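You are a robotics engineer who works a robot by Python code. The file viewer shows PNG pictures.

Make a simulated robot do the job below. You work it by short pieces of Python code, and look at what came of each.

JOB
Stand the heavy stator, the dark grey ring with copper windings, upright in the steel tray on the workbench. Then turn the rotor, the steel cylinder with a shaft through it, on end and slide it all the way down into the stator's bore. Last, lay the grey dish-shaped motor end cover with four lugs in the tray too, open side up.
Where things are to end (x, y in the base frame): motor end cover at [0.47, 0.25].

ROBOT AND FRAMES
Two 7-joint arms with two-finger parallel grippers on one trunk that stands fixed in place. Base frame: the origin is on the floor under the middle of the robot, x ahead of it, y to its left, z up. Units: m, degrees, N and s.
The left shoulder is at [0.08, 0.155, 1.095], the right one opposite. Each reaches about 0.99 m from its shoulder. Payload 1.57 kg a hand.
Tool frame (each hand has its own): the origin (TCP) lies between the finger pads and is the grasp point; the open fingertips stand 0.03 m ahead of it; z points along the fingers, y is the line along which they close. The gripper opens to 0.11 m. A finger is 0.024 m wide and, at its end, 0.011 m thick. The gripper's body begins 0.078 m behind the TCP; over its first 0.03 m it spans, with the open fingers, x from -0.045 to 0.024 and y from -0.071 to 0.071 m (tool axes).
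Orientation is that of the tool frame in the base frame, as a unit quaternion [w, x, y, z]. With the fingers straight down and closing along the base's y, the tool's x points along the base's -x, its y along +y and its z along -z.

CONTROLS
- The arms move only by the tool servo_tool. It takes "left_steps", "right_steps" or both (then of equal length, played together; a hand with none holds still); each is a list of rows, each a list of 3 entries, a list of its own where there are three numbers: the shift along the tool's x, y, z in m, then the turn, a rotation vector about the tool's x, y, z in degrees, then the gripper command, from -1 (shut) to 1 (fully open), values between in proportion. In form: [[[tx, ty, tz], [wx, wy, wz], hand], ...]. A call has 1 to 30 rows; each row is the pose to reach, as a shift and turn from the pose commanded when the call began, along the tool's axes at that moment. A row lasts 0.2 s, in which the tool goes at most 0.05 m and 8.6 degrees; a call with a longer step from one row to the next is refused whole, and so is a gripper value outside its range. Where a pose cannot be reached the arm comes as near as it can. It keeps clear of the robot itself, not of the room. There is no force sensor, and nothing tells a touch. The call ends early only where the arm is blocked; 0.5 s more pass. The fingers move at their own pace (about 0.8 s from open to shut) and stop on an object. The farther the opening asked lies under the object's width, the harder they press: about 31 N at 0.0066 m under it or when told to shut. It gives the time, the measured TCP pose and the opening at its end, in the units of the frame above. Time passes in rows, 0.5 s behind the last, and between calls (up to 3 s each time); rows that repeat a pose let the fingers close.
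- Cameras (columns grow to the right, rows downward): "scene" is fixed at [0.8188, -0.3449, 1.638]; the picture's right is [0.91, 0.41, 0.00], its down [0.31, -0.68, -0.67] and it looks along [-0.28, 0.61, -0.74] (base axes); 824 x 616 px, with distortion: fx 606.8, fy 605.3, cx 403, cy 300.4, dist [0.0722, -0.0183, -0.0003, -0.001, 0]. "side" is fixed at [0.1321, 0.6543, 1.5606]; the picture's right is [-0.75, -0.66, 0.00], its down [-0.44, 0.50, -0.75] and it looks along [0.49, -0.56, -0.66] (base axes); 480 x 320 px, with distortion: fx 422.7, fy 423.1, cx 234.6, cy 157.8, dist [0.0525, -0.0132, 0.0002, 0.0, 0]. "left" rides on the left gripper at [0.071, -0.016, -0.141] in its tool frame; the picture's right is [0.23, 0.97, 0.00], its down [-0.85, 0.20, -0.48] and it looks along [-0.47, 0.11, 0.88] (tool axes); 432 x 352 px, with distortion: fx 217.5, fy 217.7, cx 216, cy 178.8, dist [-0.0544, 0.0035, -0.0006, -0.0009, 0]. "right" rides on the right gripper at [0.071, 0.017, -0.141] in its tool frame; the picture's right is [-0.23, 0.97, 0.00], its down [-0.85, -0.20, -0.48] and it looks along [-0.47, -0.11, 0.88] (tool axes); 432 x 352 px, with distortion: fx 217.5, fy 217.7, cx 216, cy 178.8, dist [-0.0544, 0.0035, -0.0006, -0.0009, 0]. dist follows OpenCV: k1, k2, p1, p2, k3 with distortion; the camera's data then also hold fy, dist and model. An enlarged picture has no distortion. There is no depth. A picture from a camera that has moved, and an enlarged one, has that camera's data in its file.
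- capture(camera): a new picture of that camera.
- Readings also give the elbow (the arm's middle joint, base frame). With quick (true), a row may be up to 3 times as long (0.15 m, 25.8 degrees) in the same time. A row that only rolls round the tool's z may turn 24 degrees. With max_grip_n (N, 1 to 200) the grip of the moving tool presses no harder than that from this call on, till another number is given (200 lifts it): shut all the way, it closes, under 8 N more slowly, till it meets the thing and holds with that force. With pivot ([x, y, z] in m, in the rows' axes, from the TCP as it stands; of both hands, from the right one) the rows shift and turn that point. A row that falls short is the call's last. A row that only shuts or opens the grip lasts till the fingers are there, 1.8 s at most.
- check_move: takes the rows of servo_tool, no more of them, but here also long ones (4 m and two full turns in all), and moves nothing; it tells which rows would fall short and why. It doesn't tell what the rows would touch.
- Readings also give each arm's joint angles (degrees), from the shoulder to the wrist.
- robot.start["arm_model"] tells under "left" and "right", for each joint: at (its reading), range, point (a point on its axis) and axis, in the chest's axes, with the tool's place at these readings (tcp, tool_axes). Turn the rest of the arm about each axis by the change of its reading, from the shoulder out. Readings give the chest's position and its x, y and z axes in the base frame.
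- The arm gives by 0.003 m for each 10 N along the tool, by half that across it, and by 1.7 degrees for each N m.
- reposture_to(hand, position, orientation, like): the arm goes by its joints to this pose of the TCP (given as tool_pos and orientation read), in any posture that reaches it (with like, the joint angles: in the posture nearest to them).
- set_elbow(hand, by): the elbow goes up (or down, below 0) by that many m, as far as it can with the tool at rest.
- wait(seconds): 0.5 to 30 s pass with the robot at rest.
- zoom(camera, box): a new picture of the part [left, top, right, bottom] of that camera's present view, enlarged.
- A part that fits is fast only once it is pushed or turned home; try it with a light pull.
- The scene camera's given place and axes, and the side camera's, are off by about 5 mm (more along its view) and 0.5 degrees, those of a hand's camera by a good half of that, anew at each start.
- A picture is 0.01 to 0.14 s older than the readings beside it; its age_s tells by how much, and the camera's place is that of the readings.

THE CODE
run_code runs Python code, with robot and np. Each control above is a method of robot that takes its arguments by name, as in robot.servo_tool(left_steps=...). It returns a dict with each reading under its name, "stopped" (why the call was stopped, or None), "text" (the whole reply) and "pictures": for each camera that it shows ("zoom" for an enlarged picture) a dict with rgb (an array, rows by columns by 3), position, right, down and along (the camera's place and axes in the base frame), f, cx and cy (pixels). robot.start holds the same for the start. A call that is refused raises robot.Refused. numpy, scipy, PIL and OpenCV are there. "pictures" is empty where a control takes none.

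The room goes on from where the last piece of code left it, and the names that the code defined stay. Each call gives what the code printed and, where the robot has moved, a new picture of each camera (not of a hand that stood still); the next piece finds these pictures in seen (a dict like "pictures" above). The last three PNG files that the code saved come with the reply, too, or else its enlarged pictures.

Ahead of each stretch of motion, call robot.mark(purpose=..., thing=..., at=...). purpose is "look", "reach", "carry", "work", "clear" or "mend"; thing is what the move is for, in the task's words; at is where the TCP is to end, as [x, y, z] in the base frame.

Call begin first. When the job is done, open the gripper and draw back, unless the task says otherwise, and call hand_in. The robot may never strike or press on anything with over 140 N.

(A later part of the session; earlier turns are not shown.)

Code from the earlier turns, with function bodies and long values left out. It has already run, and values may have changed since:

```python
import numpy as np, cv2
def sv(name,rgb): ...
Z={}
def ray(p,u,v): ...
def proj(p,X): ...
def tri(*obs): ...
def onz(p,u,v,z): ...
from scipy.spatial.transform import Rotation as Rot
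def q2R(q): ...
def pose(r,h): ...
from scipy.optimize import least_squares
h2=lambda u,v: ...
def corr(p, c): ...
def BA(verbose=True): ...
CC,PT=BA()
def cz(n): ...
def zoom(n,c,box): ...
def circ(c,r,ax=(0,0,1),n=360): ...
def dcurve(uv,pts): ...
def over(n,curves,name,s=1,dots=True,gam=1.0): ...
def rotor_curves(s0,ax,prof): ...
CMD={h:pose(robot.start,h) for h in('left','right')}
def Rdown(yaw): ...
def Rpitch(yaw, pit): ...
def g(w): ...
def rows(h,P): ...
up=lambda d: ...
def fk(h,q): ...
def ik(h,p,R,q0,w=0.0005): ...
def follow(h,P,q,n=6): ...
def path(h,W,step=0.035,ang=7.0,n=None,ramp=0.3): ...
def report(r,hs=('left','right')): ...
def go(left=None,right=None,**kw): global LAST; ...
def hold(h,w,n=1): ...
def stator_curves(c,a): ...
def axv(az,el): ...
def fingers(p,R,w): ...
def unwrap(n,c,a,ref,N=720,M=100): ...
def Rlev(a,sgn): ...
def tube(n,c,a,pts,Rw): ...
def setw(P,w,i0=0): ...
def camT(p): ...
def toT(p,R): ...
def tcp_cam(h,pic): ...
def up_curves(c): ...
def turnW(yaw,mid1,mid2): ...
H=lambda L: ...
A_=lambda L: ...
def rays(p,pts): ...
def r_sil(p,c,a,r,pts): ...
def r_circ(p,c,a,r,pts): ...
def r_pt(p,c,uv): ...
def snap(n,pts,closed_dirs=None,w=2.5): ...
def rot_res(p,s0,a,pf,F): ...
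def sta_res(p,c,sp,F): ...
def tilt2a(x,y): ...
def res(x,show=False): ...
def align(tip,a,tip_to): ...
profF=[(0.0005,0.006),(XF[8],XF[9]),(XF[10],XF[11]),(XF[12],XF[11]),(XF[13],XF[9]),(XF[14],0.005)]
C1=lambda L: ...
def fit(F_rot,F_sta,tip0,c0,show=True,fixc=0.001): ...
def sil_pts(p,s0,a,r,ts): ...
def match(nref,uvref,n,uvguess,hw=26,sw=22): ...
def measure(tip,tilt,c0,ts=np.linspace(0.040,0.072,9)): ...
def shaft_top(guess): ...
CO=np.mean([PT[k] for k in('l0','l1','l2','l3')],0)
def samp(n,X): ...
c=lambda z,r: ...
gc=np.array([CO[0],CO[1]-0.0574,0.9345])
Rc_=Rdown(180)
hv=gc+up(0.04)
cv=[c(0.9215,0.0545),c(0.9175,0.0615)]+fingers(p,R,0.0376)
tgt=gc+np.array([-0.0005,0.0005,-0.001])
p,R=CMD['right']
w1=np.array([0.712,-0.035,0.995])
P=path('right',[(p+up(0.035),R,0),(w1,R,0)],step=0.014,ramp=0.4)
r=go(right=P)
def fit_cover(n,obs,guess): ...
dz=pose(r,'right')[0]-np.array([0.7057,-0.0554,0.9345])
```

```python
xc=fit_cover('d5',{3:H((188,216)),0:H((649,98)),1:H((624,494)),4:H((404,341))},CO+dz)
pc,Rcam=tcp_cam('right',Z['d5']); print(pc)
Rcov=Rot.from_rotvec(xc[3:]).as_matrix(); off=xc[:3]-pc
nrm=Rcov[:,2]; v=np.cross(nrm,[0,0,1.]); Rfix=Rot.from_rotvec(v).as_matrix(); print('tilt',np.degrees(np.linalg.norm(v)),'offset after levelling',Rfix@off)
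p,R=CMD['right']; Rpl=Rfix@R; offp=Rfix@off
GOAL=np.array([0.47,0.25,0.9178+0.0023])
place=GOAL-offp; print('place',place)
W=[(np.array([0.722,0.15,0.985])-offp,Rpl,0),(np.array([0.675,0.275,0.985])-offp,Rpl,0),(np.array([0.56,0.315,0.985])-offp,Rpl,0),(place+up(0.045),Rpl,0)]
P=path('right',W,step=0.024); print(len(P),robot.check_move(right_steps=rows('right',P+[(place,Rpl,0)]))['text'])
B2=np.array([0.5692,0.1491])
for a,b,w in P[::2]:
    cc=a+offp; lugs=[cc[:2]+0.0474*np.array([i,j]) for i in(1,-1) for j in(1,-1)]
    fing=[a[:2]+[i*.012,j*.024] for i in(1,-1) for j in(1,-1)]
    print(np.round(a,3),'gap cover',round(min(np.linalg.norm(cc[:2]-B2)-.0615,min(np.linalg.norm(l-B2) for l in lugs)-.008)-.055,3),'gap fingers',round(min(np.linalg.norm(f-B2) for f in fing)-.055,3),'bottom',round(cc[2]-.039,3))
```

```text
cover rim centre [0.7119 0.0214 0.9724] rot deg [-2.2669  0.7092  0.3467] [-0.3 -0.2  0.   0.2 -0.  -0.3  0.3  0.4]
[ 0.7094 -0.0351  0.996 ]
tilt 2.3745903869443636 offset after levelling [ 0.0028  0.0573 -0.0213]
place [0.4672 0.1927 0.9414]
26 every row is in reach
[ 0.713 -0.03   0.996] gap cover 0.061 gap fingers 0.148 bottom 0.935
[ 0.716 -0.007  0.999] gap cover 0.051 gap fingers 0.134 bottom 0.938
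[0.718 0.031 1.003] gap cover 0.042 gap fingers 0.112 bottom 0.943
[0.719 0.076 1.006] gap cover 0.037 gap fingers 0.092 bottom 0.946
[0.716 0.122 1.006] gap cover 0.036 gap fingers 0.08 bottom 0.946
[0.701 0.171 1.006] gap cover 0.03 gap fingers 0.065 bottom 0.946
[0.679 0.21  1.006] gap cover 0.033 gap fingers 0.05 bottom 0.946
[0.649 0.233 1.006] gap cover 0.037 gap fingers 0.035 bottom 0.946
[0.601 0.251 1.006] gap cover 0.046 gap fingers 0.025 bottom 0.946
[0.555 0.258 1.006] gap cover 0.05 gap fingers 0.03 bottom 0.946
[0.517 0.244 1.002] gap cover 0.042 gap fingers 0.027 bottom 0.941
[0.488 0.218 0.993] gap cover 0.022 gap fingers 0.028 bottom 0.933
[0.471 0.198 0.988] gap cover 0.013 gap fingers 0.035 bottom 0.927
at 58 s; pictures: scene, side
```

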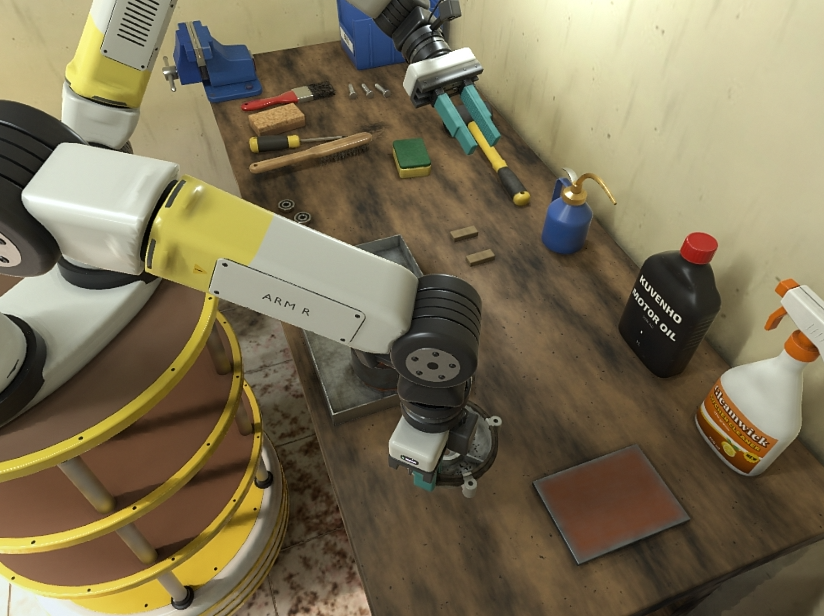

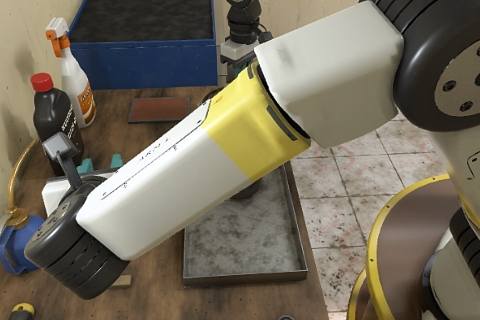

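```python
Rz=lambda a:Rot.from_euler('z',a,degrees=True).as_matrix()
def cp(c_,yaw): return (np.array(c_)-Rz(yaw)@offp,Rz(yaw)@Rpl,0)
place,Rplace,_=cp(GOAL,-25)
W=[cp([0.727,0.15,0.99],0),cp([0.678,0.28,0.99],-5),cp([0.56,0.318,0.988],-17),cp(GOAL+up(0.046),-25)]
P=path('right',W,step=0.024); ck=robot.check_move(right_steps=rows('right',P+[(place,Rplace,0)]))['text']; print(len(P),ck)
if 'every row' in ck:
    robot.mark(purpose='carry',thing='motor end cover',at=[float(a) for a in place])
    r=go(right=P)
    zoom('e5','right',[170,50,400,245]); over('e5',[],'b.png',2)
```

```text
27 every row is in reach
t 64.1 stopped None
right [0.4437 0.1987 0.9877] err mm [ 0.4 -0.5  0.3] deg(base) [-0.33  0.1   0.04] open 0.0061 [-50.9, 32.5, -6.8, 105.1, -3.9, 46.9, 72.6] [0.2381, -0.022, 1.4305]
at 64 s; pictures: scene, right, side, b.png
```

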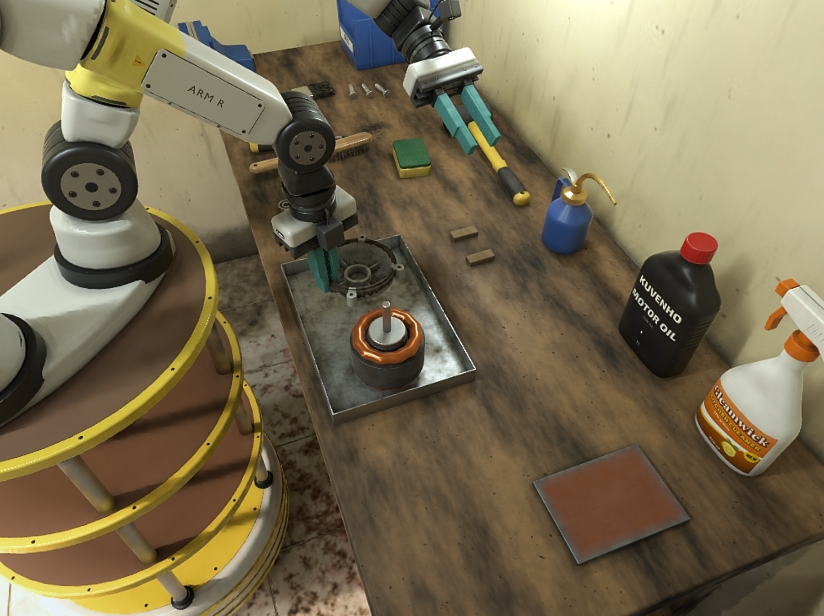

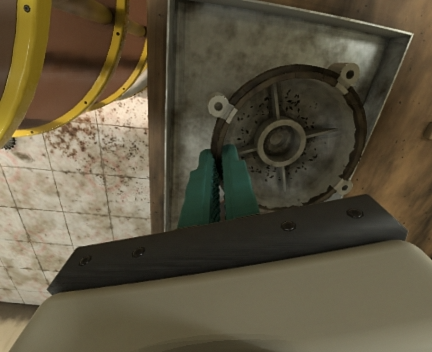

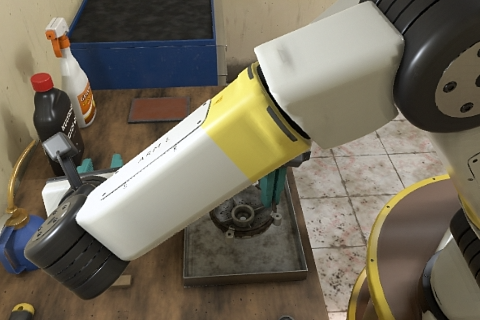

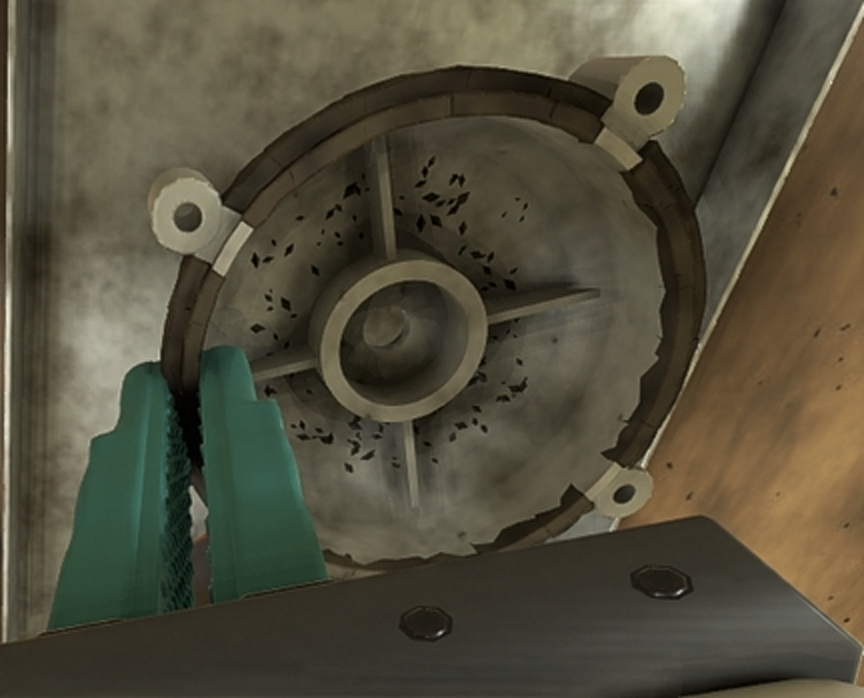

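```python
zoom('e1','scene',[305,220,420,315]); zoom('e2','side',[200,185,290,248])
L=np.array([PT[k]-CO for k in('l0','l1','l2','l3')]); cg=GOAL+up(0.046)
cv=[circ(cg+Rz(-25)@l,0.003,n=14) for l in L]+[circ(cg-up(0.0193),0.0215),circ(cg,0.0615)]
over('e1',cv,'a.png',gam=.7); over('e2',cv,'b.png',2,gam=.7)
```

```text
at 64 s; pictures: a.png, b.png
```

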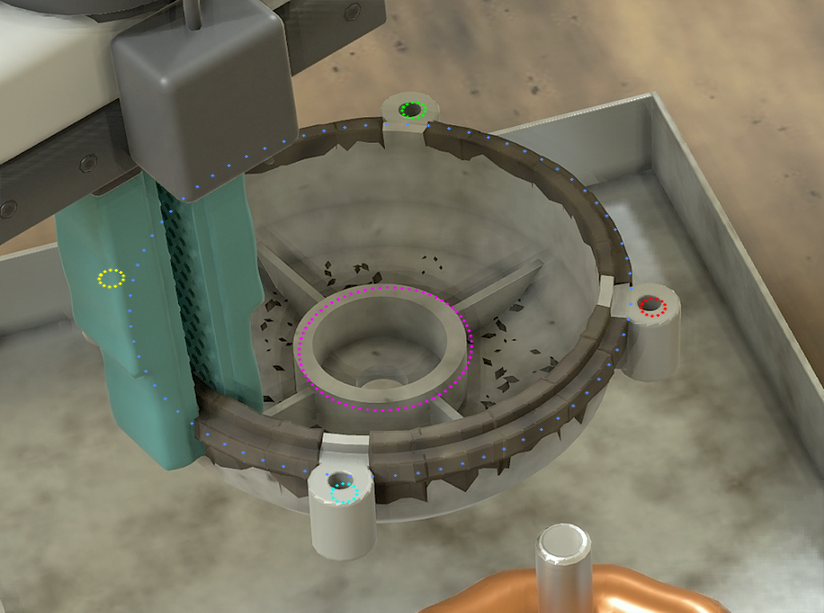

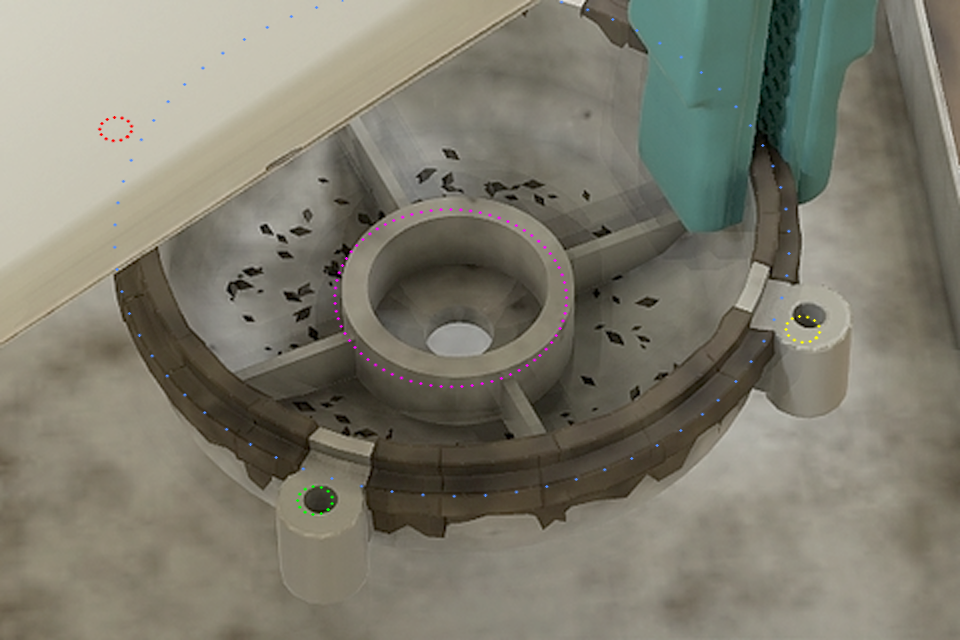

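```python
p,R=CMD['right']
tgt=p+np.array([0.0005,0.0005,-0.0485])
P=path('right',[(tgt,R,0)],step=0.010,ramp=0.45)
P+=[(tgt,R,0),(tgt,R,0.032),(tgt,R,0.032)]
robot.mark(purpose='carry',thing='motor end cover',at=[float(a) for a in tgt])
r=go(right=P)
zoom('f1','scene',[305,235,420,330]); zoom('f2','side',[200,195,290,258])
cv=[circ(GOAL+Rz(-25)@l,0.003,n=14) for l in L]+[circ(GOAL-up(0.0193),0.0215),circ(GOAL,0.0615)]
over('f1',cv,'a.png',gam=.7); over('f2',cv,'b.png',2,gam=.7)
```

```text
t 66.6 stopped None
right [0.4425 0.1973 0.9399] err mm [-1.3 -2.4  1. ] deg(base) [0.06 0.25 0.05] open 0.0322 [-50.1, 36.7, -6.7, 107.5, -3.6, 40.1, 72.3] [0.2528, -0.0028, 1.4163]
at 67 s; pictures: scene, right, side, a.png, b.png
```

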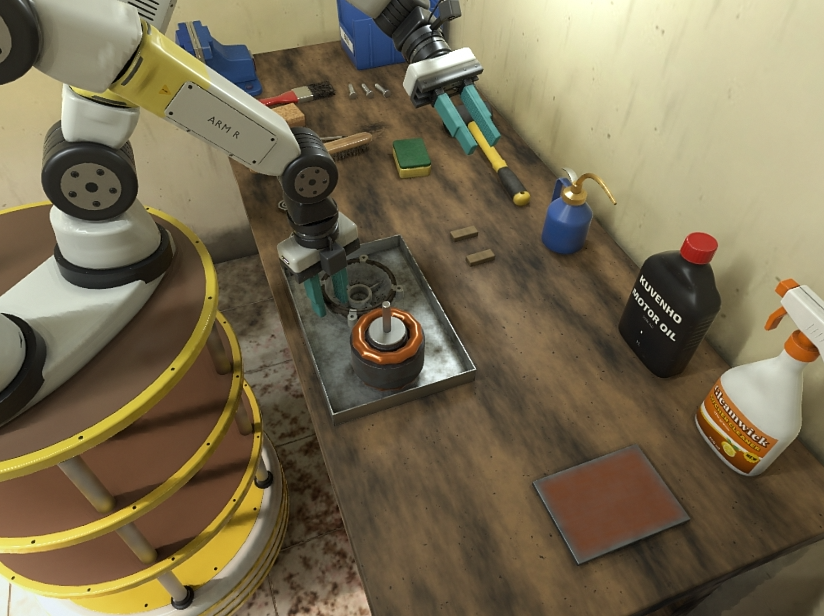

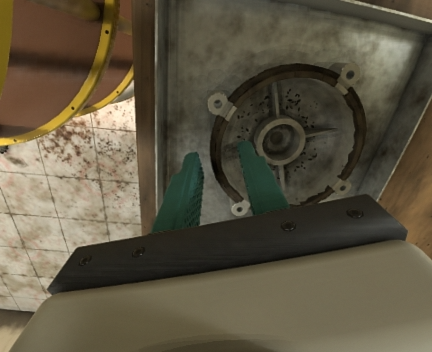

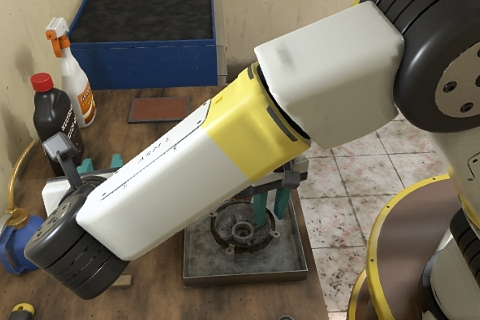

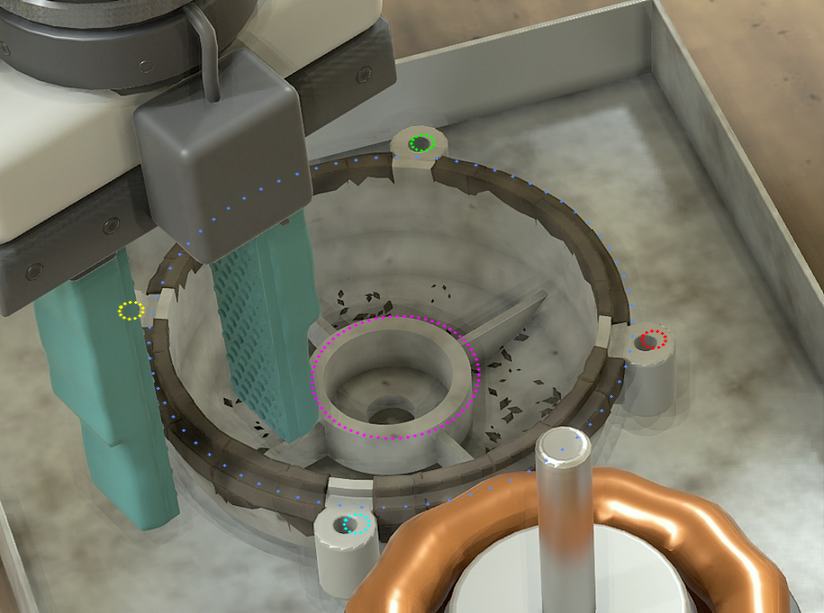

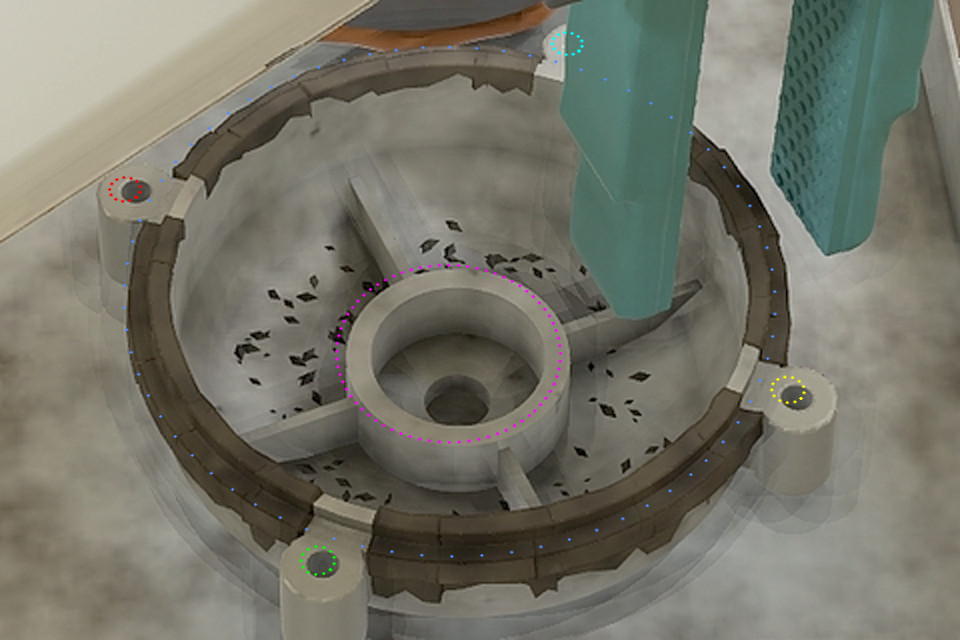

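```python
p,R=CMD['right']
end=np.array([0.43,0.04,1.16])
P=path('right',[(p+up(0.07),R,0.032),(p+np.array([-0.005,-0.04,0.16]),R,0.032),(end,R,0.032)],step=0.03)
GR_now=0.032; P=setw(P,0.11,5)
PL=[(CMD['left'][0],CMD['left'][1],w) for _,_,w in P]
print(len(P),robot.check_move(right_steps=rows('right',P))['text'])
robot.mark(purpose='clear',thing='motor end cover',at=[float(a) for a in end])
r=go(left=PL,right=P)
zoom('z1','scene',[275,225,485,425]); zoom('z2','left',[280,130,385,245]); zoom('z3','scene',[335,276,440,394])
cS=np.array([0.5692,0.1491,0.9224])
over('z1',[],'a.png',gam=.8); over('z2',[],'b.png',2,gam=.8)
over('z3',rotor_curves(np.r_[cS[:2],0.881],np.array([0,0,1.]),profF)[3:]+up_curves(cS)[:2],'c.png',gam=.7)
```

```text
13 every row is in reach
t 69.6 stopped None
left [0.581  0.4396 1.1292] err mm [-4.  -0.4 -0.8] deg(base) [-0.08 -0.42  0.27] open 0.1097 [45.9, 21.7, -5.6, 100.1, -110.4, -69.5, -124.6] [0.2028, 0.3418, 1.4235]
right [0.4282 0.0368 1.1614] err mm [-1.8 -3.2  1.4] deg(base) [0.06 0.25 0.05] open 0.1099 [-43.9, 5.8, -10.3, 108.7, -6.3, 68.5, 60.8] [0.1402, -0.1674, 1.4818]
at 70 s; pictures: scene, right, left, side, a.png, b.png, c.png
```

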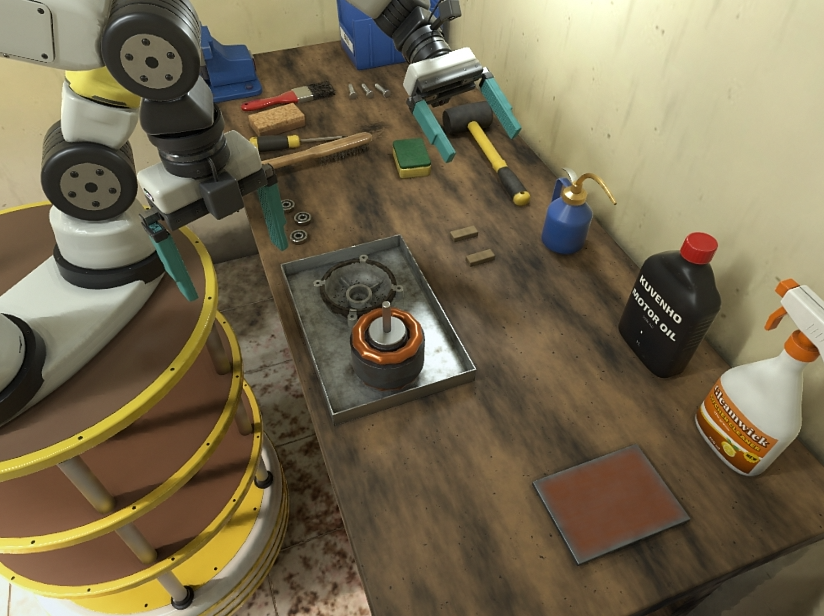

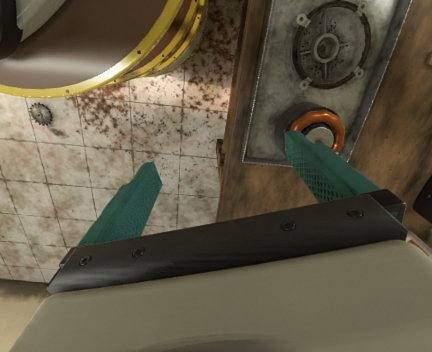

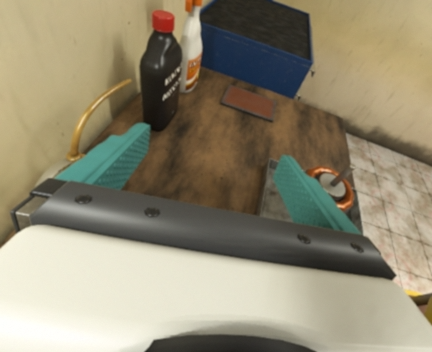

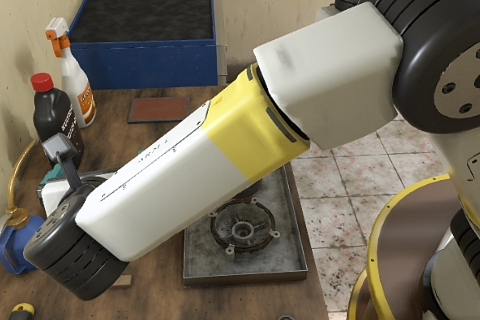

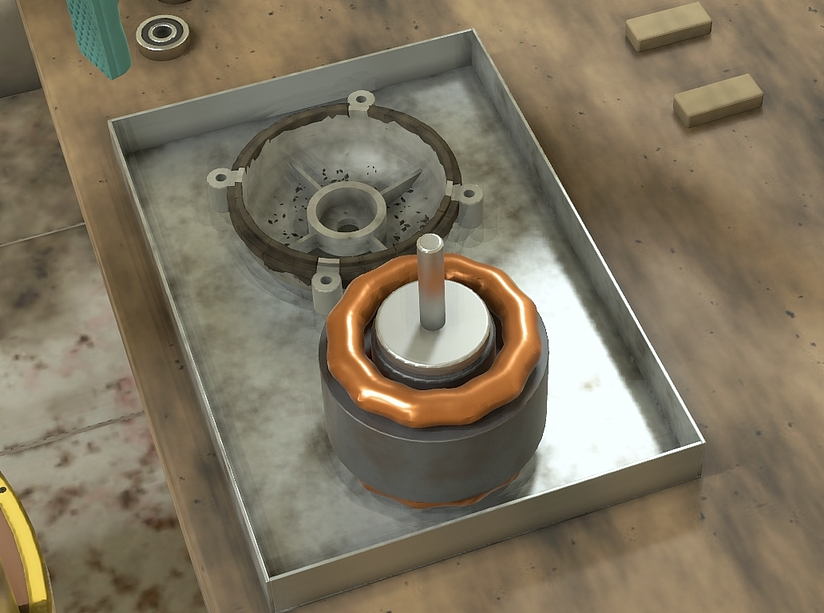

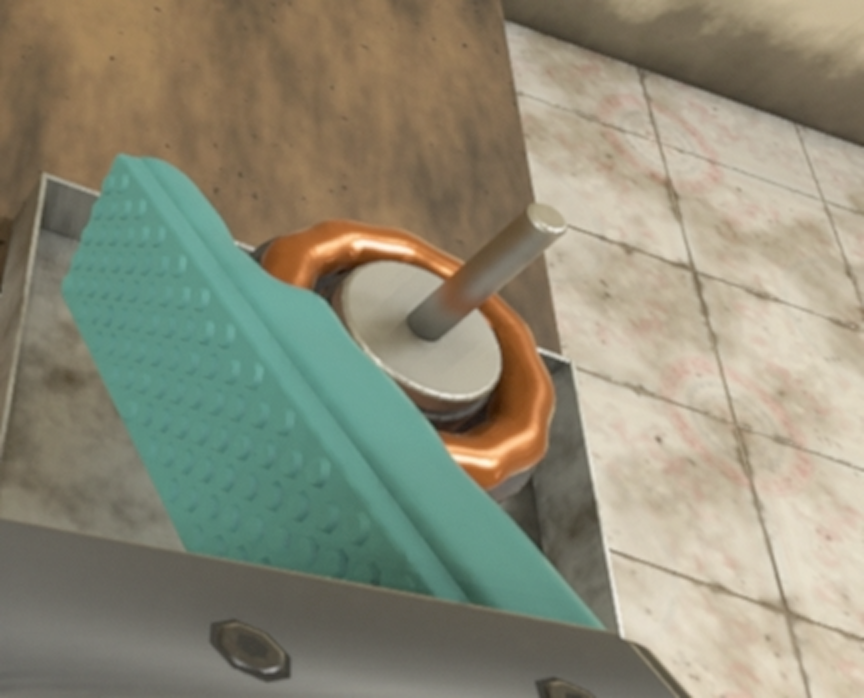

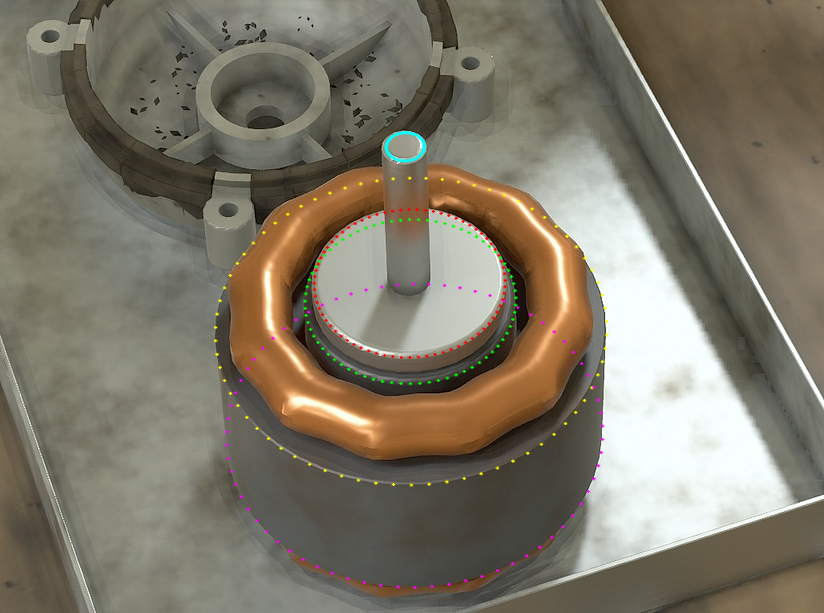

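```python
lg=np.array([onz(cz('z1'),u,v,0.9201) for u,v in[(361,99),(469,193),(326,281),(220,178)]]); print('cover centre',lg.mean(0),np.linalg.norm(lg-lg.mean(0),axis=1))
for k,uv in zip(('t0','t1','t2','t3'),[(108,121),(473,29),(705,442),(268,579)]): print(k,np.round((onz(cz('z1'),*uv,0.9087)-PT[k])*1000,1))
```

```text
cover centre [0.4685 0.2486 0.9201] [0.0671 0.067  0.0673 0.0672]
t0 [-0.4 -0.3  0.1]
t1 [0.1 0.2 0.1]
t2 [0.3 0.3 0. ]
t3 [-0.4  1.  -0. ]
at 70 s; pictures: none, as the robot has not moved
```

Request:
hand_in()

```text
Handed in.
```

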